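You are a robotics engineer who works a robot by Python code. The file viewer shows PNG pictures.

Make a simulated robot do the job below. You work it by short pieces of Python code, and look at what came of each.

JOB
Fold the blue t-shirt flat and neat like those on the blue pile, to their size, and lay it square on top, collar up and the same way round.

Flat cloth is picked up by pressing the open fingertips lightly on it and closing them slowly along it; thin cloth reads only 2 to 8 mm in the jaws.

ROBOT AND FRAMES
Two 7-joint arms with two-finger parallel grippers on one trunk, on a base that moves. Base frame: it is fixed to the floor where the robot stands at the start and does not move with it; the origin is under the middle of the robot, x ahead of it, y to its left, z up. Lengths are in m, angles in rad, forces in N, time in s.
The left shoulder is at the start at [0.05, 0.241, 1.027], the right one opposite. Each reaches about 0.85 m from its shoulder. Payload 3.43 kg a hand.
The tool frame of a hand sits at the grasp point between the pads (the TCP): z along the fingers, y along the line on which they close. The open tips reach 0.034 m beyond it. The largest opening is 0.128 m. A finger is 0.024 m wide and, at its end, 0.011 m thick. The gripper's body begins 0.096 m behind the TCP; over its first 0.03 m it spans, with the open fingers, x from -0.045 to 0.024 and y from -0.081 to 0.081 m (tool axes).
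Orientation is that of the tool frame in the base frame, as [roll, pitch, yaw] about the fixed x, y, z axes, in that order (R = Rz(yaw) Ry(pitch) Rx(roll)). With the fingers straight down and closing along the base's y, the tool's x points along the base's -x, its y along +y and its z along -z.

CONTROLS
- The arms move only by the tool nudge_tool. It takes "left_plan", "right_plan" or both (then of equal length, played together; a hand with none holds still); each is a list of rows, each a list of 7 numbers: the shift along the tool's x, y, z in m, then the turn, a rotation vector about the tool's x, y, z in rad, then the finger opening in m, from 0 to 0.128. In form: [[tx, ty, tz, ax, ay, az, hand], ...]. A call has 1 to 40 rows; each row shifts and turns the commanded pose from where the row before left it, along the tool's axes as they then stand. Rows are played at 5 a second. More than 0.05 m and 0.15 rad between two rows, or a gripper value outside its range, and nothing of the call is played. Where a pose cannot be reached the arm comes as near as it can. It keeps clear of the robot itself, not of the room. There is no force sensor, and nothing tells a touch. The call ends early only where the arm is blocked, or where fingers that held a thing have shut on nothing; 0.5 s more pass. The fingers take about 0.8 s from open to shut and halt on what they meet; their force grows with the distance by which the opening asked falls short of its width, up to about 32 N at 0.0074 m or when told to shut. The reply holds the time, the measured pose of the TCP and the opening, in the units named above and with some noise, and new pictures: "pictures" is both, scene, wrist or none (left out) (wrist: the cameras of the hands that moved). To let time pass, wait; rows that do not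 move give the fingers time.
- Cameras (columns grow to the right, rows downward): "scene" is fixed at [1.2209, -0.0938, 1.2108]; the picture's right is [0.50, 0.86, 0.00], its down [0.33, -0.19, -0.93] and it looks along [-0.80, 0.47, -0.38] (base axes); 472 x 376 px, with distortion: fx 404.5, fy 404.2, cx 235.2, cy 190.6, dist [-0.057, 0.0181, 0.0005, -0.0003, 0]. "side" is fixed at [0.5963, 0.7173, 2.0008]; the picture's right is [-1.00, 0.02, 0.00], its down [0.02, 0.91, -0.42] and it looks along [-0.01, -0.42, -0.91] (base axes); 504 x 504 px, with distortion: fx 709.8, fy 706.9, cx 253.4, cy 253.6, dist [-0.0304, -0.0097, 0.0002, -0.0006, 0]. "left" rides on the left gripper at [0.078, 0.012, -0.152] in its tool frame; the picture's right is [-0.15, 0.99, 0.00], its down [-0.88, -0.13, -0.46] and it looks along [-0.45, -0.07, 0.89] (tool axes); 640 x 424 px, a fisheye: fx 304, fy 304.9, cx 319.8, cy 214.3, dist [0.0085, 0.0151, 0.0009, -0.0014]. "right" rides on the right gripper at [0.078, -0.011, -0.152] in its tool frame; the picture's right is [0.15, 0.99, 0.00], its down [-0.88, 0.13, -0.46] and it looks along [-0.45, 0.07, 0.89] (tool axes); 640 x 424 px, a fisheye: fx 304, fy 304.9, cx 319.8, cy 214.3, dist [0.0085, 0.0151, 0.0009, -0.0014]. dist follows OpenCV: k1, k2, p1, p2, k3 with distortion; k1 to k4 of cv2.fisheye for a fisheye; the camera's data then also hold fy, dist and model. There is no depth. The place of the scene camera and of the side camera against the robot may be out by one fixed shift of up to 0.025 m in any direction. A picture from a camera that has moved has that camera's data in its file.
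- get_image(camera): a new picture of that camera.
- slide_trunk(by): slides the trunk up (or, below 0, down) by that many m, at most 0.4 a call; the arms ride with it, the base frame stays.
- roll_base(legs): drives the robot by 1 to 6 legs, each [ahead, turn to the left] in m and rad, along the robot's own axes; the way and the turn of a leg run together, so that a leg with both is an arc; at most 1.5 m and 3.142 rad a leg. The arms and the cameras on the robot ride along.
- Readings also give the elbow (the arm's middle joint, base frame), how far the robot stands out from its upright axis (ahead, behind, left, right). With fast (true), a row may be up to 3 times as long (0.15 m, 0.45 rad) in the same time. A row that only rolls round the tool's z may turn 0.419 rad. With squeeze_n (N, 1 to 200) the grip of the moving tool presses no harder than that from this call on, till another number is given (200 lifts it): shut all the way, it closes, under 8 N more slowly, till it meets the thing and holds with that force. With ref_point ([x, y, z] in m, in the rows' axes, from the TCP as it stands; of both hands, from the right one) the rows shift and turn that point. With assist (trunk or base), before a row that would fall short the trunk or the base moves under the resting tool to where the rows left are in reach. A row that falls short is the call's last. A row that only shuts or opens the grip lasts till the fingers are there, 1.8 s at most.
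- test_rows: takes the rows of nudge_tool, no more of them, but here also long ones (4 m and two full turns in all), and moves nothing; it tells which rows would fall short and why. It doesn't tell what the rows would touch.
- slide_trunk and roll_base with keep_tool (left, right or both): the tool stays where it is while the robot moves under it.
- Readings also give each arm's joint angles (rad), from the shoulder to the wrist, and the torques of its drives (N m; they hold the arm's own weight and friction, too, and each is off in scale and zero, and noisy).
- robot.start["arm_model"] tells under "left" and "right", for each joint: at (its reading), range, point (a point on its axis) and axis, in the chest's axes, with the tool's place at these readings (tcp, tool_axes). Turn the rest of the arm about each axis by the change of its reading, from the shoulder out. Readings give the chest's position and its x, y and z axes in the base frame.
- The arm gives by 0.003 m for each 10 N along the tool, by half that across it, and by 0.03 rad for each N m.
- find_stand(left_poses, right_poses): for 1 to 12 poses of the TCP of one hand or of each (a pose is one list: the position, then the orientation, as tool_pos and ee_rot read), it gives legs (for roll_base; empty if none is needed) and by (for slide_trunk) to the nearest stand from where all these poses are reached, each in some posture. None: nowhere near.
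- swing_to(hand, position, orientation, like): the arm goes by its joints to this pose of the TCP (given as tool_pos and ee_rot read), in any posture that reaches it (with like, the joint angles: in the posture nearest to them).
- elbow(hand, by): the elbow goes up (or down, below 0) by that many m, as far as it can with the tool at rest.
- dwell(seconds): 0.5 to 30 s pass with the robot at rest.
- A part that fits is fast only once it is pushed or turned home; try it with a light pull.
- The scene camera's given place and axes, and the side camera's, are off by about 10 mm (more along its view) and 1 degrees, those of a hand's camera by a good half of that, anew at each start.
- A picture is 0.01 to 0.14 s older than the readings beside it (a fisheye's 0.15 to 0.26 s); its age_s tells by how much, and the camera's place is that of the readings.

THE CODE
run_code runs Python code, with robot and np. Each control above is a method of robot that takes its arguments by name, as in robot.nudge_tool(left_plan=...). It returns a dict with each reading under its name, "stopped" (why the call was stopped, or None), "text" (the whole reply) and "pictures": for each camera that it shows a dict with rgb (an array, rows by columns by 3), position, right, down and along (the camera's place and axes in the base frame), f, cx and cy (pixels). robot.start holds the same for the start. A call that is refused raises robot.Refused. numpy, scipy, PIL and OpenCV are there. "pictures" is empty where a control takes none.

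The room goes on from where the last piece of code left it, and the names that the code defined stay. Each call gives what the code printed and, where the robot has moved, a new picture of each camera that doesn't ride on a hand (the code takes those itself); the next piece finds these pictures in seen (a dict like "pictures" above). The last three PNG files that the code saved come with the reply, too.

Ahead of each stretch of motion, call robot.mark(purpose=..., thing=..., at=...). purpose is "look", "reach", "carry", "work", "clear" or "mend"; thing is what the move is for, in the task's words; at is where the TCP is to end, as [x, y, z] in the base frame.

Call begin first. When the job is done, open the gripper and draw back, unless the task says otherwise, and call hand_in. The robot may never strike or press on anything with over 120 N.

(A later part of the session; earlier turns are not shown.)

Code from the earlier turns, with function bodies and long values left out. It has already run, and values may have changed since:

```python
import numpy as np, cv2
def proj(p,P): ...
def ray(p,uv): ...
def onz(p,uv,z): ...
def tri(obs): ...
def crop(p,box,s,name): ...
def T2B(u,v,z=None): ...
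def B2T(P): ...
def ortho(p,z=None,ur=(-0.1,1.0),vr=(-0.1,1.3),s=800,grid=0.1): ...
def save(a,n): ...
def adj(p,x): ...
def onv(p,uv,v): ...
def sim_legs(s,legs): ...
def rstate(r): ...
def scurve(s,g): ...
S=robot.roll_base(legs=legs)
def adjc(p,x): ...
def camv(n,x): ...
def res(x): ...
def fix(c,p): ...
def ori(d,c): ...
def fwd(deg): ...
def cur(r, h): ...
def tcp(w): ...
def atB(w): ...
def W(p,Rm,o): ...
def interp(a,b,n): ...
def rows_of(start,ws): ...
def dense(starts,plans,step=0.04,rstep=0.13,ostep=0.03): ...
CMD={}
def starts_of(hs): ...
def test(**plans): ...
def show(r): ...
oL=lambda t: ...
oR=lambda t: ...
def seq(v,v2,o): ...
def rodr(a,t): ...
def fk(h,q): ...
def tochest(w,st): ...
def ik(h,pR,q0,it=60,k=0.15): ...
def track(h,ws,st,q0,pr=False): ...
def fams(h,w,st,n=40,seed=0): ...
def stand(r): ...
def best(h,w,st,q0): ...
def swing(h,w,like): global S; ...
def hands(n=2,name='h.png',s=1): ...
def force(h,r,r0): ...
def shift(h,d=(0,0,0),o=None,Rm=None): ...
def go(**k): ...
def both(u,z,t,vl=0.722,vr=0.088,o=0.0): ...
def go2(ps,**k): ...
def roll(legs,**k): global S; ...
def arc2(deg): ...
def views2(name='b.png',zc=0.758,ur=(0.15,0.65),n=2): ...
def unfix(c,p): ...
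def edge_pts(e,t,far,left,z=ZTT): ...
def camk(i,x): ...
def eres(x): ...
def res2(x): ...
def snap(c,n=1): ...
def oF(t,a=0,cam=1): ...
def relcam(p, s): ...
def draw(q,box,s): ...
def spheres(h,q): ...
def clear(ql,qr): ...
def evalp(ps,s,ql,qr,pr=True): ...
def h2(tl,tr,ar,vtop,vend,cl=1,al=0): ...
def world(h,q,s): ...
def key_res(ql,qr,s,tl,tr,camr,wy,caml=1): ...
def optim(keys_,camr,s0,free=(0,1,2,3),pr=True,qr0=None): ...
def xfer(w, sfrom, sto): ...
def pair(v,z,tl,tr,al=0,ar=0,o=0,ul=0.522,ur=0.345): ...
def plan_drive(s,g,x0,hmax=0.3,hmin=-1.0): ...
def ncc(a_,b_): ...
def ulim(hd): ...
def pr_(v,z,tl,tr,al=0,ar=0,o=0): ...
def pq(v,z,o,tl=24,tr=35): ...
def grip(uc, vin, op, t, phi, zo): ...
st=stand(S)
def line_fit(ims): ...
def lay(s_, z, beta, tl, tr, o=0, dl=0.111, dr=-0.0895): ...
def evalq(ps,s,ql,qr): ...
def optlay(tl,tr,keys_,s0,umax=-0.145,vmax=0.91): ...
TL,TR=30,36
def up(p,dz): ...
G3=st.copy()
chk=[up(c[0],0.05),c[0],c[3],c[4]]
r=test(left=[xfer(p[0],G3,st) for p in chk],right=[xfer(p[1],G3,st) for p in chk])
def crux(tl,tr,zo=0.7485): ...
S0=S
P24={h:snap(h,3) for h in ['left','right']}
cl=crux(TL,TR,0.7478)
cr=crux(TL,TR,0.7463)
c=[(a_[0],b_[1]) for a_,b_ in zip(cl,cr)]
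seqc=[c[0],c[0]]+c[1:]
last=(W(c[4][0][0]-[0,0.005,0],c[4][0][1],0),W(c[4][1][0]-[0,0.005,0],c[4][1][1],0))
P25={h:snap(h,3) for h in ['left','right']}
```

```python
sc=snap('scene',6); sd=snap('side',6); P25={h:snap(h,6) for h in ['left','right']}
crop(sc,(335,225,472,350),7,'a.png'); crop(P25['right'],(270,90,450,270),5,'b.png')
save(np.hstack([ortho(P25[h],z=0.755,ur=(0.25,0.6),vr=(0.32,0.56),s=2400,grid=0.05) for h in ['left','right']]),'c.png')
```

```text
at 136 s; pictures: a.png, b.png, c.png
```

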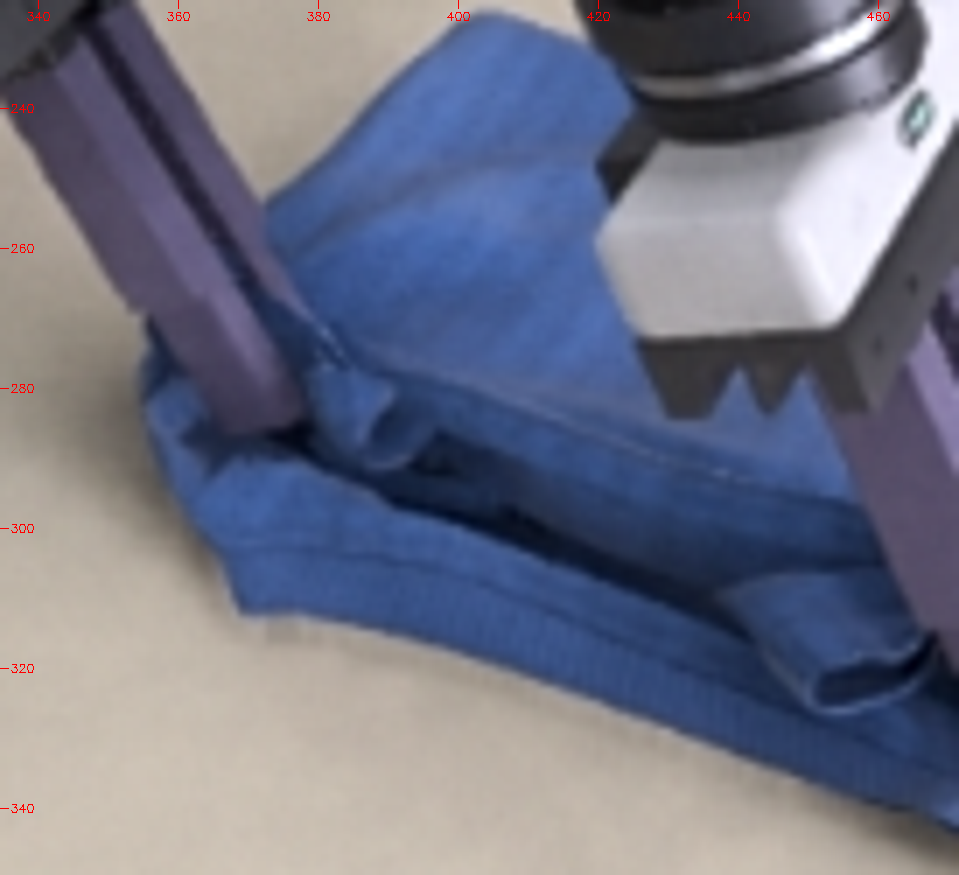

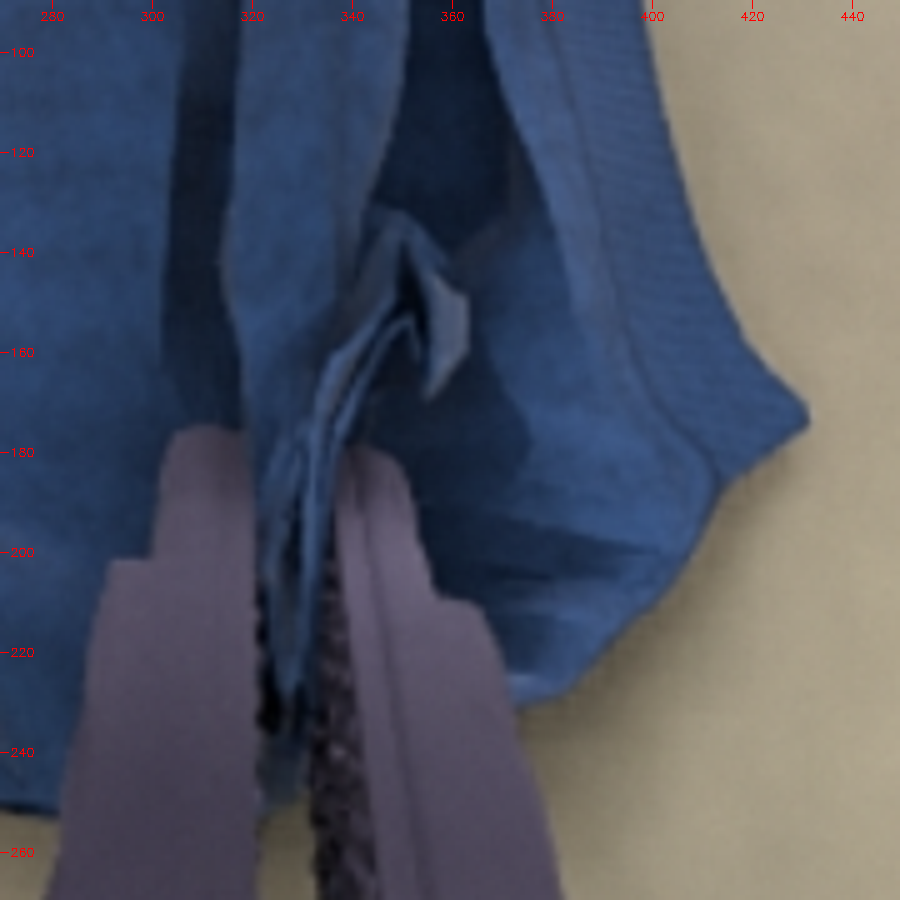

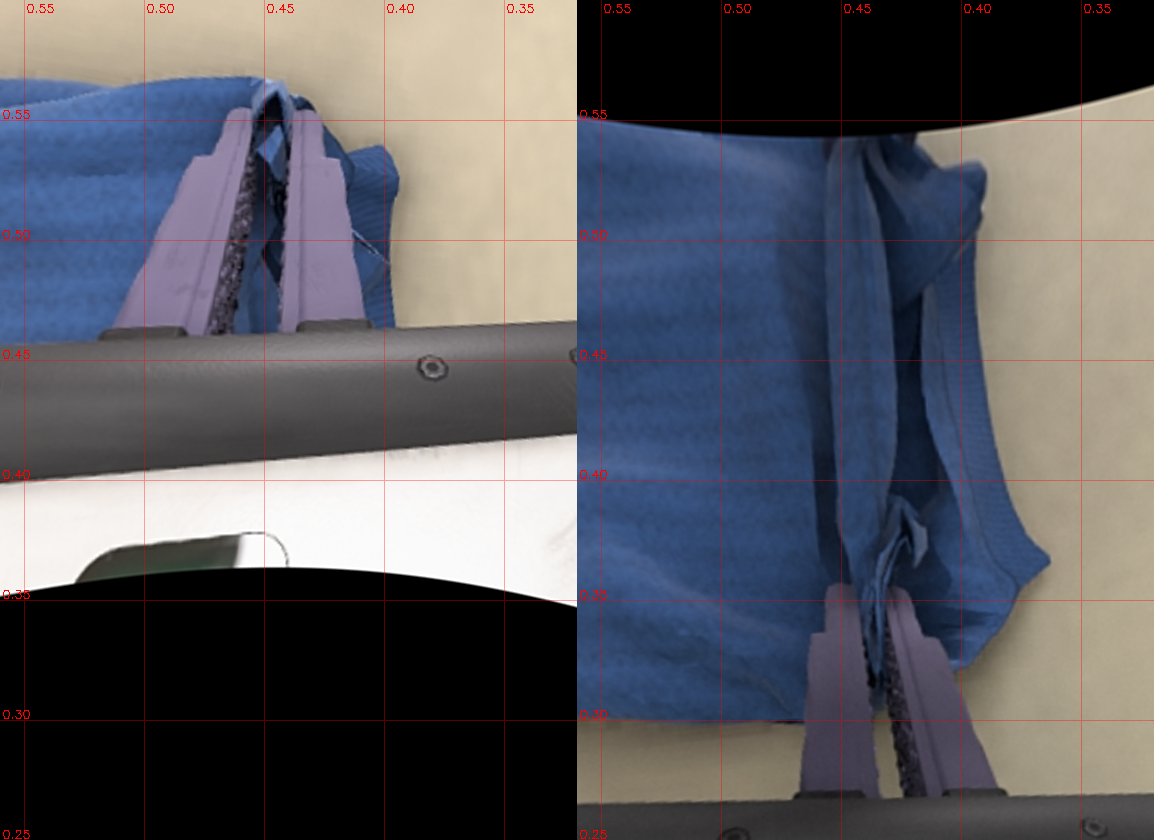

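```python
robot.mark(purpose='carry',thing='blue t-shirt',at=atB(lay(-0.076,0.82,45,TL,TR)[0]))
go(step=0.012,left=[shift('left',(0,0.003,0.05))],right=[shift('right',(0,0.003,0.05))])
sc=snap('scene',4); P26={h:snap(h,4) for h in ['left','right']}
crop(sc,(335,205,472,350),7,'a.png')
save(np.hstack([cv2.resize(P26[h]['rgb'][0:300,160:460],None,fx=2.5,fy=2.5,interpolation=cv2.INTER_CUBIC) for h in ['left','right']]),'b.png')
```

```text
t 137.2 stopped None base [-0.21   0.691 -0.85 ] chest z 1.0268
left tip [0.5422 0.4453 0.8058] err mm [-0.1  0.4  0.2] dir [ 0.497  0.149 -0.855] open 0.0111 elbow [0.29 0.68 1.06] 
   q [1.712, 0.464, -1.878, 0.857, 1.278, -1.452, -1.916] tq [21.15, -0.8, 2.6, -2.91, -0.83, 0.03, 0.02]
right tip [0.3414 0.4438 0.8052] err mm [-0.3  1.1  0. ] dir [ 0.587  0.145 -0.796] open 0.0079 elbow [-0.1   0.31  1.04] 
   q [1.609, -0.171, -1.655, 1.056, -1.595, 0.867, 0.471] tq [14.64, 0.49, 5.45, -0.67, -0.34, -0.75, -0.04]
at 138 s; pictures: scene, side, a.png, b.png
```

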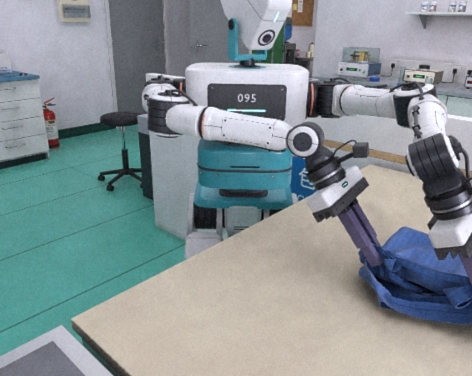

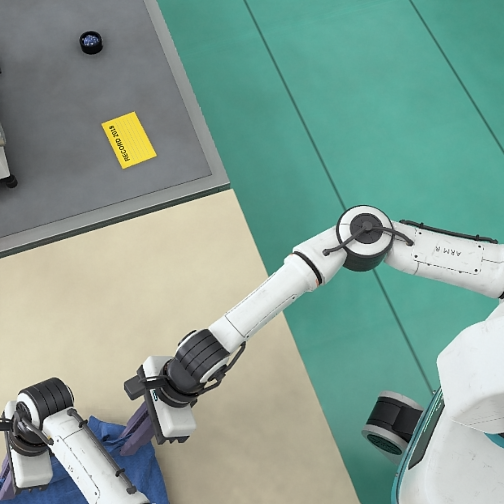

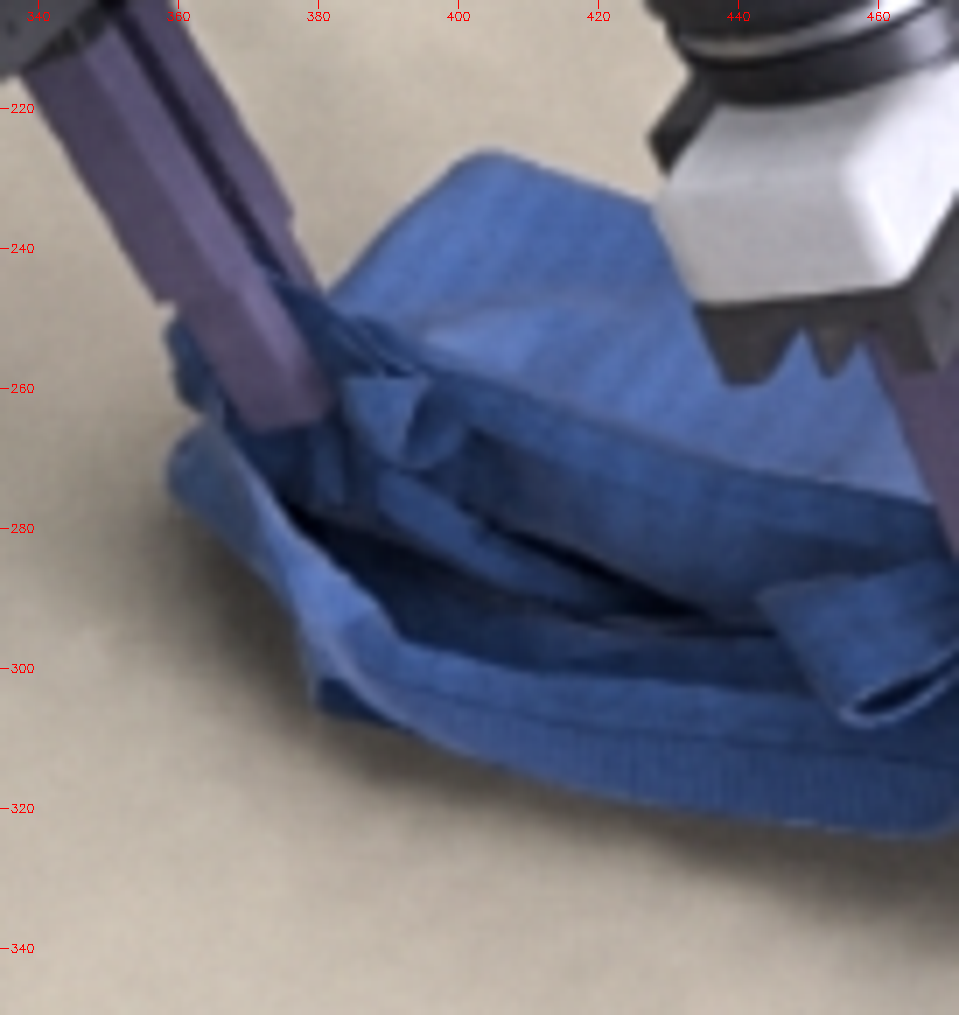

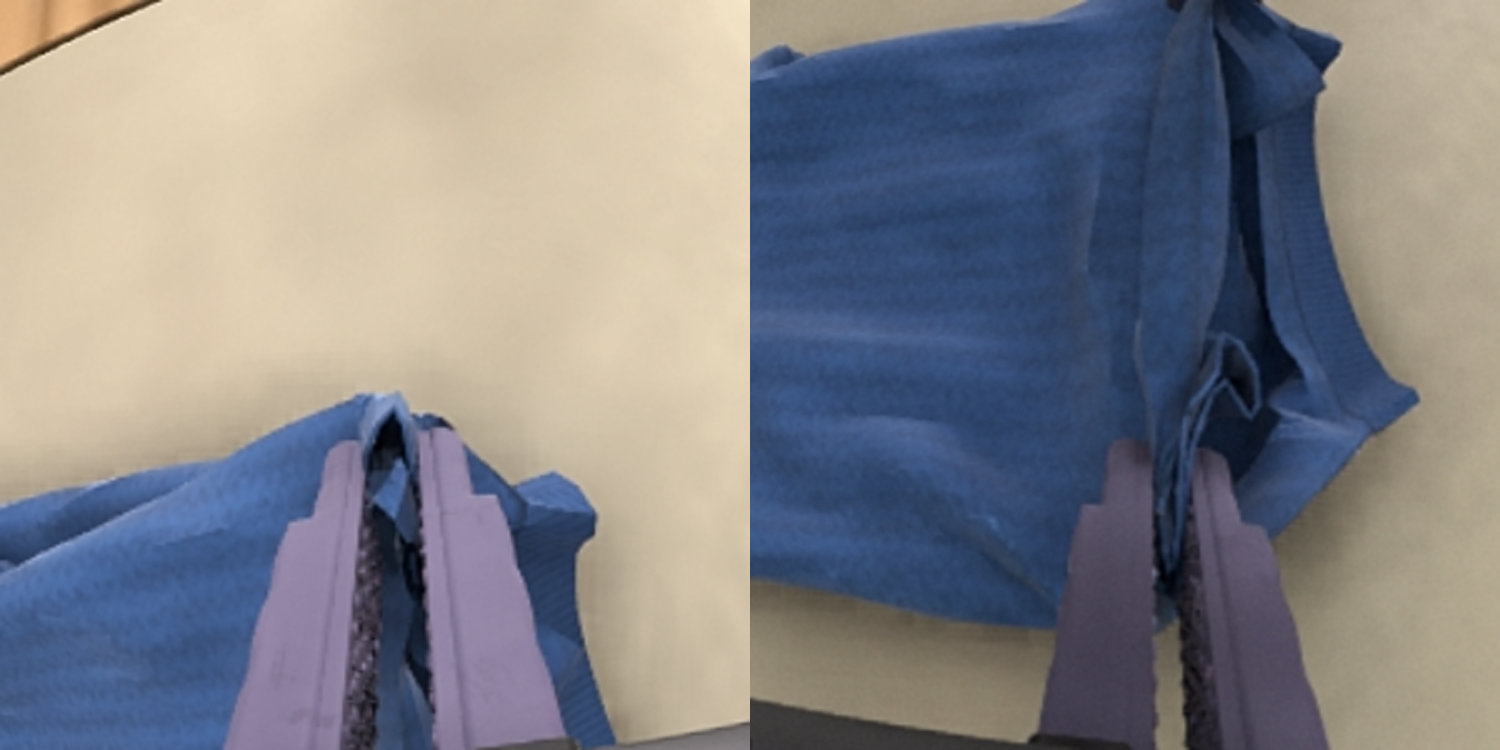

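```python
robot.mark(purpose='mend',thing='blue t-shirt',at=atB(grip(0.332,0.448,0.07,TR,8,0.75)))
Ldown=W([0.5423,0.442,0.768],CMD['left'][1],0)
go(step=0.012,quiet=True,left=[Ldown],right=[W([0.3417,0.441,0.768],CMD['right'][1],0)])
go(ostep=0.009,right=[grip(0.332,0.448,0.03,TR,9.5,0.7565),grip(0.332,0.448,0.074,TR,8,0.7555)])
sc=snap('scene',4); P27={h:snap(h,4) for h in ['right']}
crop(sc,(325,225,472,350),7,'a.png'); crop(P27['right'],(250,60,470,280),4,'b.png')
save(ortho(P27['right'],z=0.753,ur=(0.25,0.55),vr=(0.32,0.52),s=3000,grid=0.025),'c.png')
```

```text
t 141.4 stopped None base [-0.21   0.691 -0.85 ] chest z 1.0269
left tip [0.5418 0.4424 0.7698] err mm [-0.5  0.4  1.8] dir [ 0.499  0.151 -0.853] open 0.0112 elbow [0.28 0.67 1.05] 
   q [1.662, 0.445, -1.92, 0.836, 1.286, -1.386, -1.885] tq [19.49, -0.17, 2.21, -2.33, -0.35, -0.22, -0.03]
right tip [0.3416 0.4109 0.7692] err mm [-0.1  0.5  0.1] dir [ 0.587  0.112 -0.802] open 0.0742 elbow [-0.11  0.31  1.02] 
   q [1.55, -0.152, -1.691, 1.009, -1.621, 0.826, 0.394] tq [14.47, -1.06, 5.35, -0.51, -0.27, -0.68, -0.06]
at 141 s; pictures: scene, side, a.png, b.png, c.png
```

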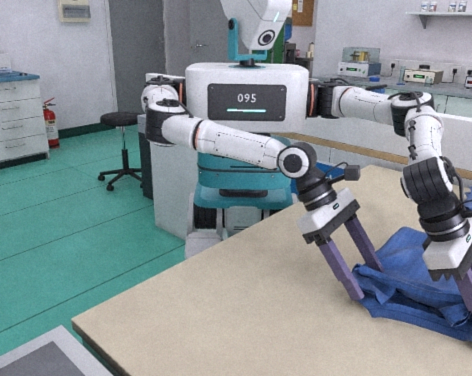

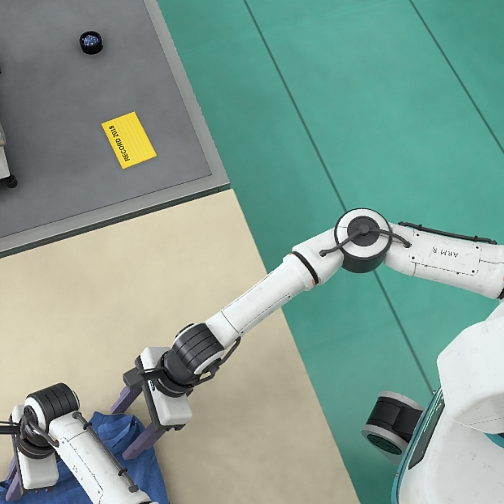

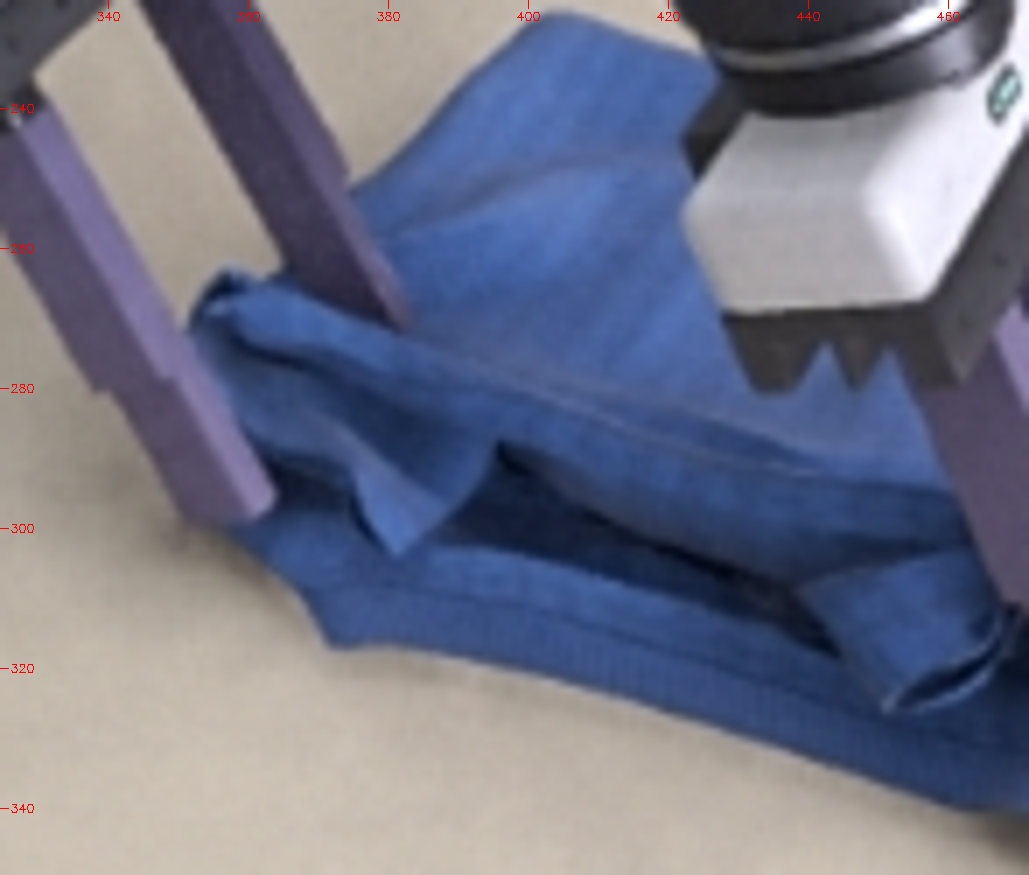

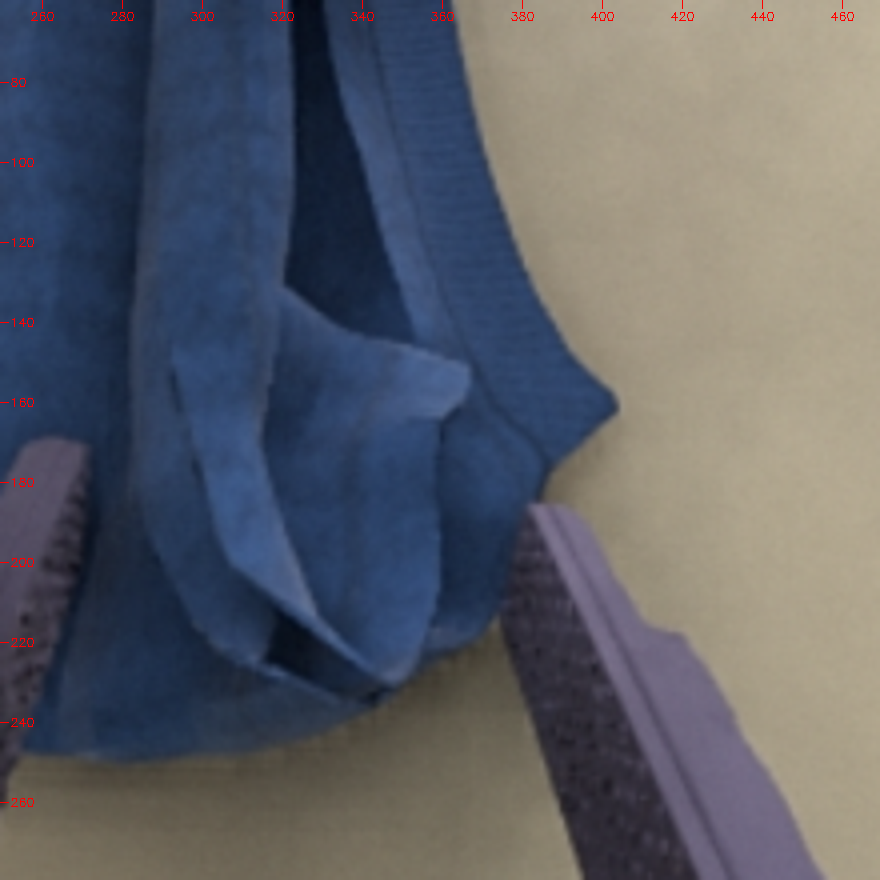

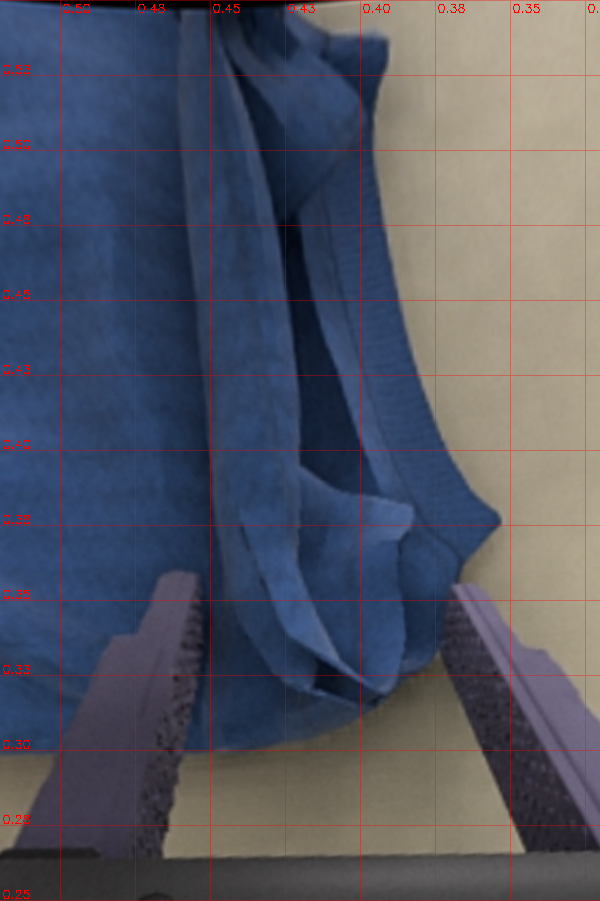

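```python
zo=0.7462
pre=[grip(0.345,0.448,0.072,TR,9,0.762),grip(0.345,0.448,0.063,TR,9,0.760),grip(0.345,0.448,0.063,TR,9,zo)]
cls=[grip(0.337,0.448,0.048,TR,11,zo),grip(0.332,0.448,0.032,TR,14,zo),grip(0.332,0.448,0.016,TR,18,zo)]
e=grip(0.332,0.448,0.010,TR,19,zo); cls+=[(e[0],e[1],0.0)]*2
evalp([(Ldown,w) for w in pre[-1:]+cls[:4]],stand(S),np.array(S['left_joint angles']),np.array(S['right_joint angles']))
r=test(right=pre+cls)
if 'every row' in r['text']:
    S0=S
    go(right=pre,step=0.006,ostep=0.009)
    print(force('right',S,S0).round(1))
    crop(snap('right',4),(250,60,470,280),4,'b.png'); crop(snap('scene',4),(325,225,472,350),6,'a.png')
```

```text
L [0.54 0.44 0.77] e0.000 m0.58 q4 0.80 q7 -1.91 | R e0.000 m0.19 q4 0.89 q7 0.32 | clear 0.019
   L [0.54 0.44 0.77] e0.000 m0.56 q4 0.80 q7 -1.92 | R e0.000 m0.23 q4 0.95 q7 0.35 | clear 0.027
   L [0.54 0.44 0.77] e0.000 m0.55 q4 0.80 q7 -1.93 | R e0.000 m0.25 q4 0.98 q7 0.36 | clear 0.032
   L [0.54 0.44 0.77] e0.000 m0.54 q4 0.80 q7 -1.93 | R e0.000 m0.25 q4 0.97 q7 0.32 | clear 0.034
   L [0.54 0.44 0.77] e0.000 m0.54 q4 0.80 q7 -1.94 | R e0.000 m0.25 q4 0.96 q7 0.31 | clear 0.035
every row is in reach
t 143.3 stopped None base [-0.21   0.691 -0.85 ] chest z 1.027
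left tip [0.5416 0.4424 0.77  ] err mm [-0.7  0.4  2. ] dir [ 0.5    0.149 -0.853] open 0.0112 elbow [0.28 0.67 1.05] 
   q [1.662, 0.445, -1.92, 0.836, 1.286, -1.386, -1.883] tq [19.06, -0.27, 2.2, -2.32, -0.39, -0.24, -0.05]
right tip [0.3556 0.4167 0.7625] err mm [0.9 0.9 2.7] dir [ 0.59   0.123 -0.798] open 0.0628 elbow [-0.1   0.33  1.01] 
   q [1.518, -0.213, -1.677, 0.899, -1.599, 0.82, 0.332] tq [12.52, -1.16, 3.19, -0.6, -0.23, -0.24, -0.01]
[-0.8 -0.8  4.9]
at 143 s; pictures: scene, side, b.png, a.png
```

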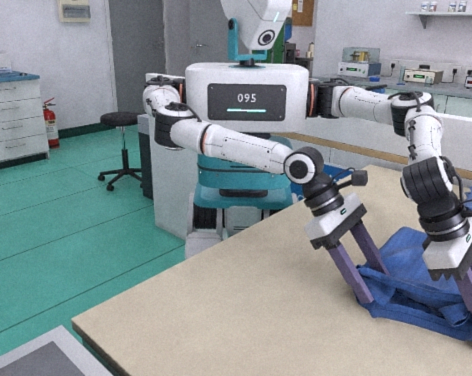

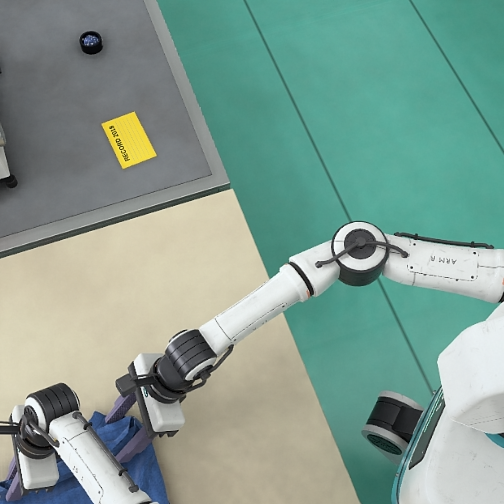

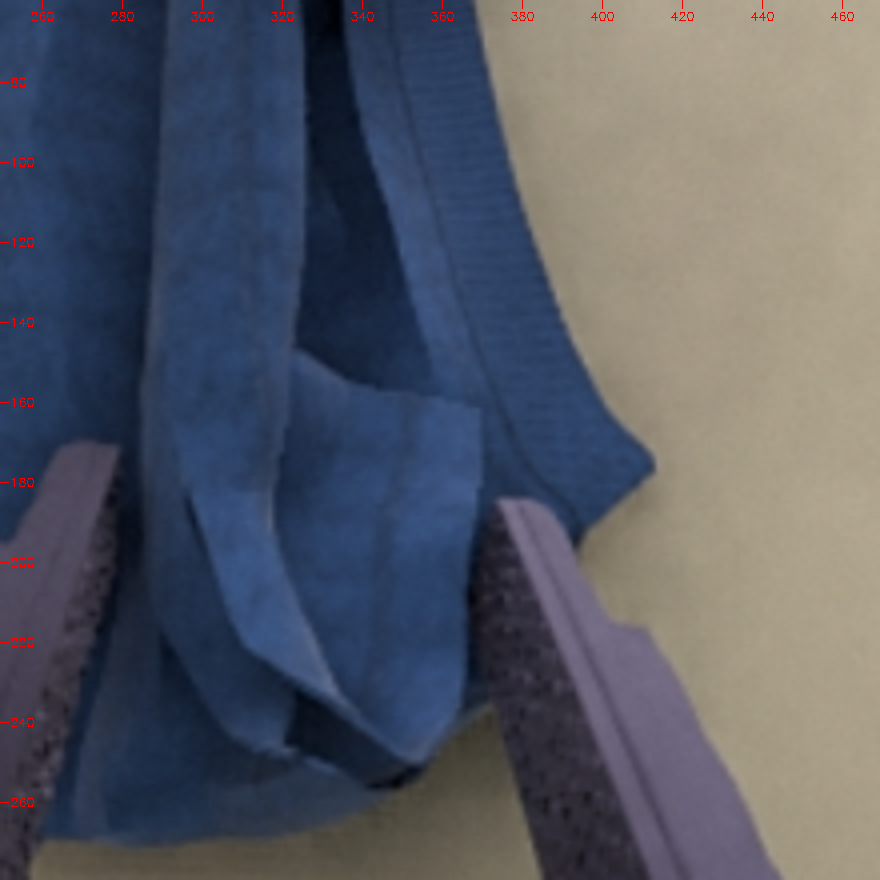

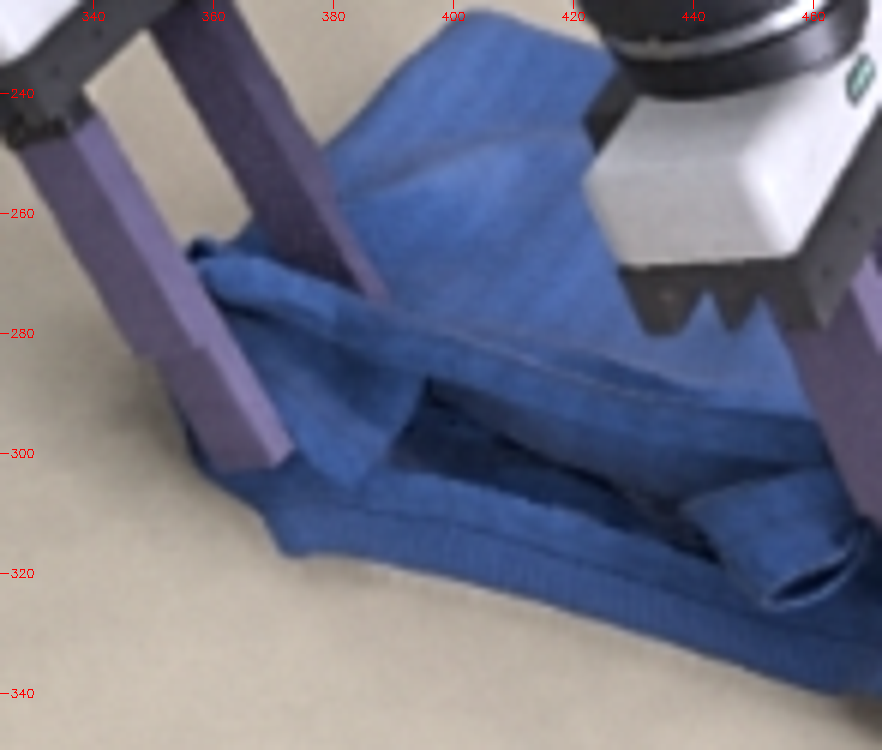

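```python
go(right=cls,ostep=0.0042)
print(force('right',S,S0).round(1))
crop(snap('right',4),(250,40,450,280),4,'b.png'); crop(snap('scene',4),(335,225,472,350),6,'a.png')
```

```text
t 147.0 stopped None base [-0.21   0.691 -0.85 ] chest z 1.0269
left tip [0.5413 0.4424 0.7701] err mm [-1.   0.4  2.1] dir [ 0.499  0.149 -0.854] open 0.0112 elbow [0.28 0.67 1.05] 
   q [1.662, 0.445, -1.92, 0.834, 1.286, -1.386, -1.885] tq [20.08, -0.06, 2.16, -2.45, -0.51, -0.11, -0.03]
right tip [0.344  0.4409 0.7635] err mm [ 2.3 -0.   5.4] dir [ 0.598  0.263 -0.757] open 0.0099 elbow [-0.11  0.31  0.99] 
   q [1.461, -0.141, -1.609, 0.979, -1.52, 0.791, 0.325] tq [9.84, -1.79, 1.58, 0.93, -0.02, 1.12, -0.07]
[4.9 2.3 7.4]
at 147 s; pictures: scene, side, b.png, a.png
```

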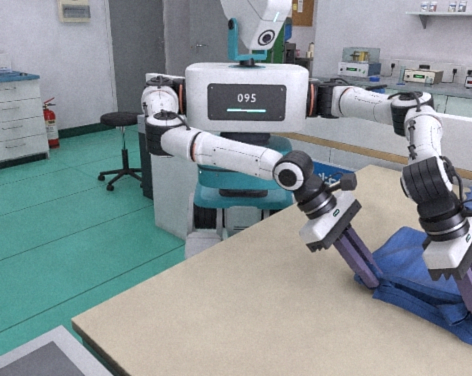

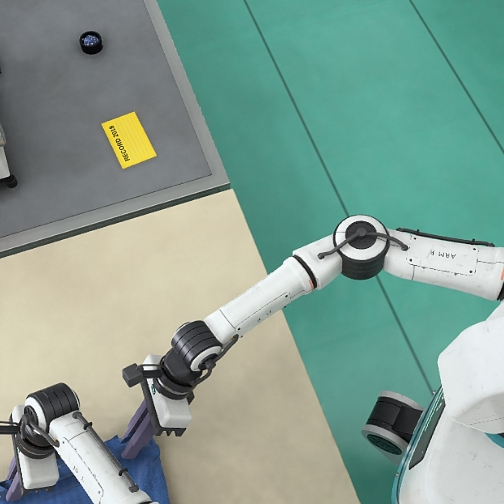

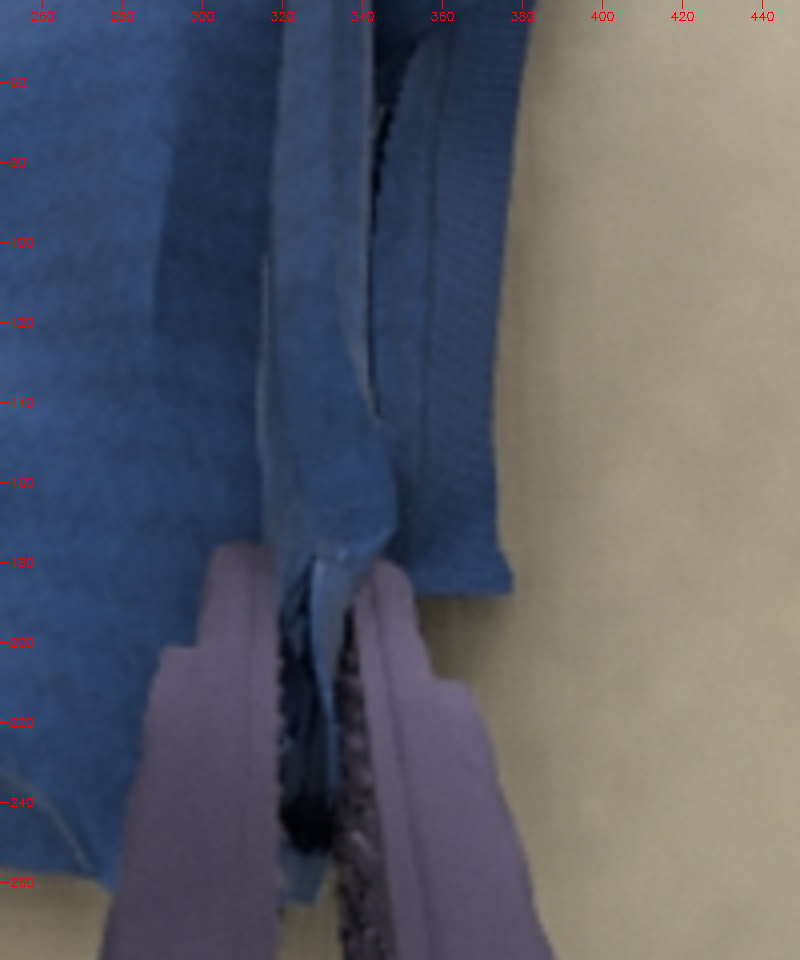

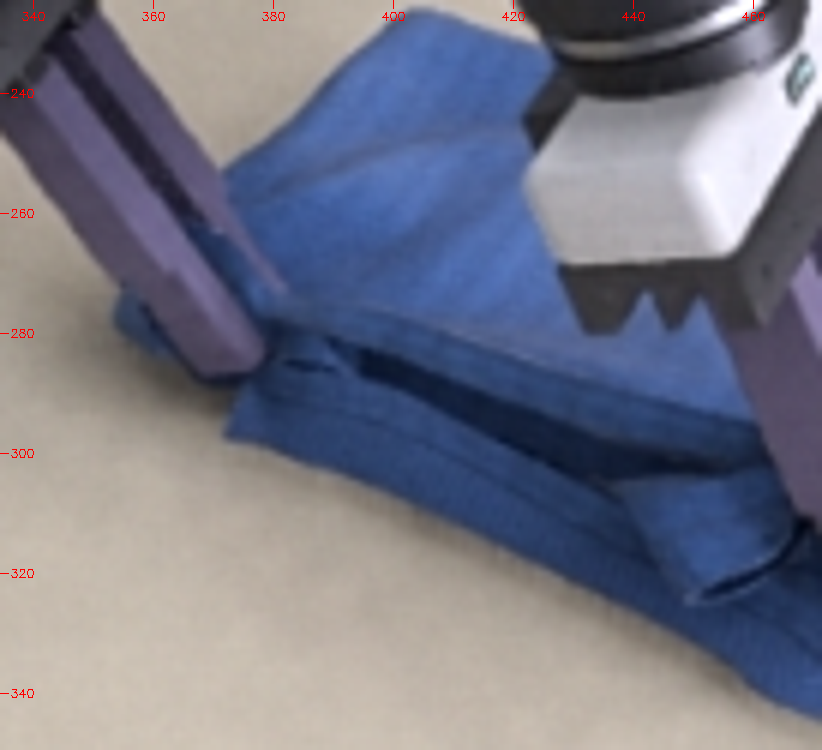

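```python
HS=0.1003
def hold(u,v,z,psi,bl,br=None,tl=TL,tr=TR,o=0):
    br=bl if br is None else br; Rz=rodr([0,0,1],np.radians(psi))
    return tuple(W(np.array([u,v,z])+Rz@[d,0,0],Rz@rodr([1,0,0],-np.radians(b_))@oF(t),o) for d,b_,t in [(HS,bl,tl),(-HS,br,tr)])
st=stand(S); psi0=90+np.degrees(st[2])
cu,cv=st[:2]+rodr([0,0,1],st[2])[:2,:2]@[0.52,0.08]
LF=[hold(0.442,0.444,0.80,0,-10,-17),hold(0.442,0.455,0.87,0,-6,-12),hold(0.435,0.48,0.98,0,4,-4),hold(0.415,0.49,1.055,3,15,3),hold(0.32,0.43,1.065,20,30,22),hold(cu,cv,1.065,psi0,45,45)]
evalq(LF,st,np.array(S['left_joint angles']),np.array(S['right_joint angles']))
r=test(left=[p[0] for p in LF],right=[p[1] for p in LF])
```

```text
L [0.54 0.44 0.8 ] e0.000 m0.54 q4 0.83 q7 -1.93 | R e0.000 m0.25 q4 1.01 q7 0.38 | clear 0.031
        left elbow [0.28 0.68 1.05] [ 1.7  0.5 -1.8  0.8  1.2 -1.5 -1.9] [ 1.5 -0.1 -1.6  1.  -1.5  0.9  0.4]
   L [0.54 0.46 0.87] e0.000 m0.47 q4 0.95 q7 -1.94 | R e0.000 m0.21 q4 1.03 q7 0.45 | clear 0.031
        left elbow [0.29 0.71 1.08] [ 1.8  0.6 -1.7  1.   1.2 -1.5 -1.9] [ 1.7 -0.2 -1.5  1.  -1.5  1.   0.5]
   L [0.54 0.48 0.98] e0.000 m0.41 q4 1.11 q7 -1.94 | R e0.000 m0.11 q4 0.94 q7 0.47 | clear 0.032
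        left elbow [0.29 0.76 1.13] [ 2.   0.7 -1.7  1.1  1.3 -1.6 -1.9] [ 2.  -0.3 -1.5  0.9 -1.5  1.2  0.5]
   L [0.52 0.5  1.06] e0.000 m0.39 q4 1.22 q7 -1.82 | R e0.000 m0.09 q4 0.87 q7 0.36 | clear 0.035
        left elbow [0.29 0.81 1.15] [ 2.2  0.8 -1.7  1.2  1.4 -1.6 -1.8] [ 2.1 -0.3 -1.5  0.9 -1.4  1.3  0.4]
   L [0.41 0.46 1.06] e0.000 m0.35 q4 1.64 q7 -1.05 | R e0.000 m0.56 q4 1.47 q7 0.11 | clear 0.032
        left elbow [0.28 0.81 1.17] [ 2.3  0.8 -1.7  1.6  1.4 -1.7 -1. ] [ 2.1  0.2 -1.5  1.5 -1.5  1.2  0.1]
   L [0.27 0.42 1.06] e0.000 m0.26 q4 1.78 q7 -0.14 | R e0.000 m0.56 q4 1.95 q7 -0.50 | clear 0.031
        left elbow [0.19 0.72 1.26] [ 2.5  0.3 -1.9  1.8  1.5 -1.7 -0.1] [ 2.   0.8 -1.4  2.  -1.6  1.  -0.5]
right hand would fall short: row 3, 4 (row 3: the arm would meet the robot's body; short by 0.01 m and 0.017 rad; another posture of the arm reaches the last pose; with assist the robot looks for a place from which the rows are in reach)
at 147 s; pictures: scene, side
```

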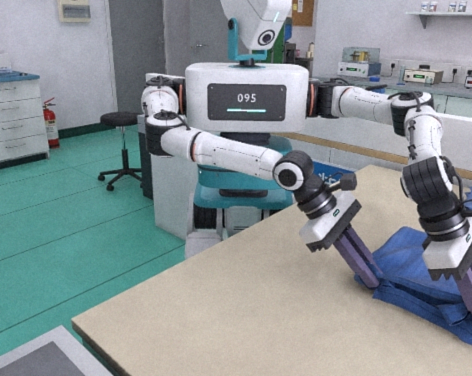

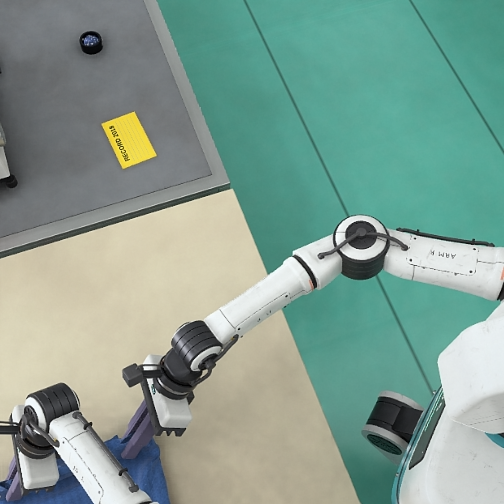

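```python
LF=[hold(0.442,0.444,0.80,0,-10,-17),hold(0.442,0.45,0.87,0,-6,-14),hold(0.432,0.452,0.98,0,2,-9),hold(0.405,0.445,1.055,3,13,0),hold(0.32,0.41,1.065,20,30,22),hold(cu,cv,1.065,psi0,45,45)]
r=test(left=[p[0] for p in LF],right=[p[1] for p in LF])
if 'every row' in r['text']:
    robot.mark(purpose='carry',thing='blue t-shirt',at=atB(lay(-0.076,0.82,45,TL,TR)[0]))
    go2(LF[:3],step=0.016)
    P28=hands(2); crop(snap('scene',2),(300,110,472,330),4,'a.png')
```

```text
every row is in reach
t 150.5 stopped None base [-0.21   0.691 -0.85 ] chest z 1.0266
left tip [0.532  0.4527 0.9806] err mm [-0.3  0.7  0.6] dir [ 0.499 -0.031 -0.866] open 0.0111 elbow [0.28 0.73 1.14] 
   q [2.025, 0.585, -1.803, 0.977, 1.391, -1.58, -1.955] tq [19.49, -2.12, 2.89, -2.72, -0.77, 0.56, -0.03]
right tip [0.3327 0.454  0.9794] err mm [ 1.   2.  -0.6] dir [ 0.588  0.126 -0.799] open 0.0096 elbow [-0.11  0.34  1.12] 
   q [1.897, -0.216, -1.452, 0.941, -1.426, 1.154, 0.412] tq [13.76, 3.18, 4.82, -1.24, -0.33, -0.64, -0.08]
at 151 s; pictures: scene, side, h.png, a.png
```

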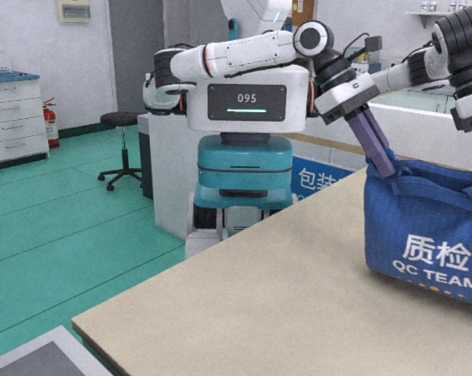

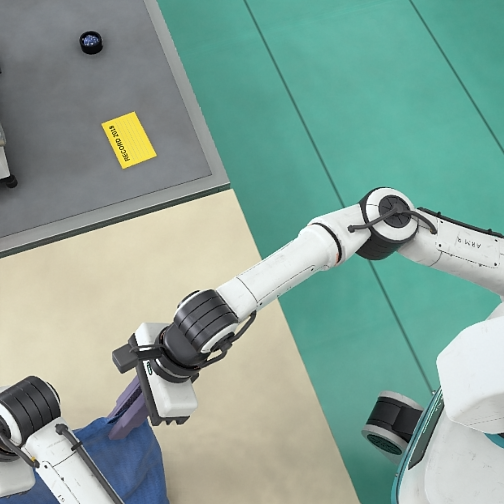

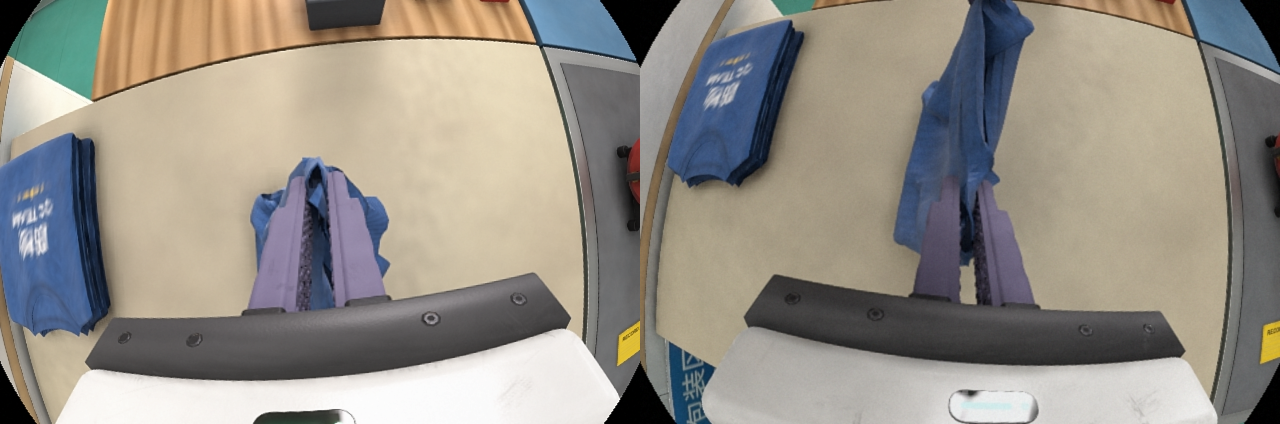

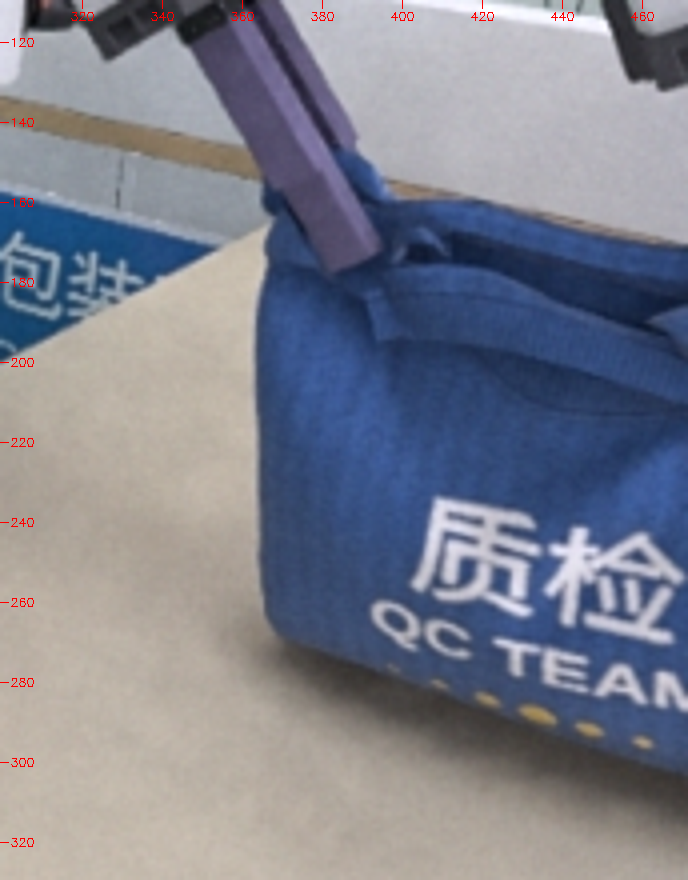

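```python
go2(LF[3:],step=0.016,rstep=0.06)
def slide(by):
    global S
    S=robot.slide_trunk(by=by)
    for h in list(CMD): c_=cur(S,h); CMD[h]=(c_[0],c_[1],CMD[h][2])
    show(S)
slide(0.065)
P29=hands(1); sc=snap('scene',1); sd=snap('side',1); crop(sc,(150,0,472,300),3,'a.png')
```

```text
t 156.4 stopped None base [-0.21   0.691 -0.85 ] chest z 1.0266
left tip [0.2682 0.419  1.0659] err mm [-0.1  0.1  0.9] dir [ 0.781 -0.128 -0.611] open 0.0104 elbow [0.19 0.72 1.26] 
   q [2.464, 0.328, -1.916, 1.78, 1.536, -1.77, -0.136] tq [12.86, 1.35, 2.74, -5.6, -0.95, -0.89, 0.05]
right tip [0.1184 0.2882 1.0647] err mm [ 0.8  1.7 -0.3] dir [ 0.817 -0.043 -0.576] open 0.0088 elbow [-0.37  0.2   1.12] 
   q [1.967, 0.773, -1.379, 1.957, -1.573, 1.03, -0.499] tq [11.35, -1.65, 5.97, -3.07, -0.71, -0.63, -0.12]
t 157.9 stopped None base [-0.21   0.691 -0.85 ] chest z 1.0913
left tip [0.2683 0.4194 1.1298] err mm [0. 0. 0.] dir [ 0.78  -0.128 -0.612] open 0.0104 elbow [0.2  0.72 1.32] 
   q [2.464, 0.33, -1.918, 1.784, 1.538, -1.768, -0.136] tq [13.94, 0.84, 2.69, -6.57, -0.92, -0.94, -0.03]
right tip [0.1187 0.2885 1.1289] err mm [0. 0. 0.] dir [ 0.819 -0.045 -0.573] open 0.0088 elbow [-0.37  0.2   1.19] 
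   q [1.974, 0.777, -1.391, 1.963, -1.578, 1.018, -0.492] tq [11.47, -1.9, 6.21, -3.15, -0.65, -0.66, -0.2]
at 159 s; pictures: scene, side, h.png, a.png
```

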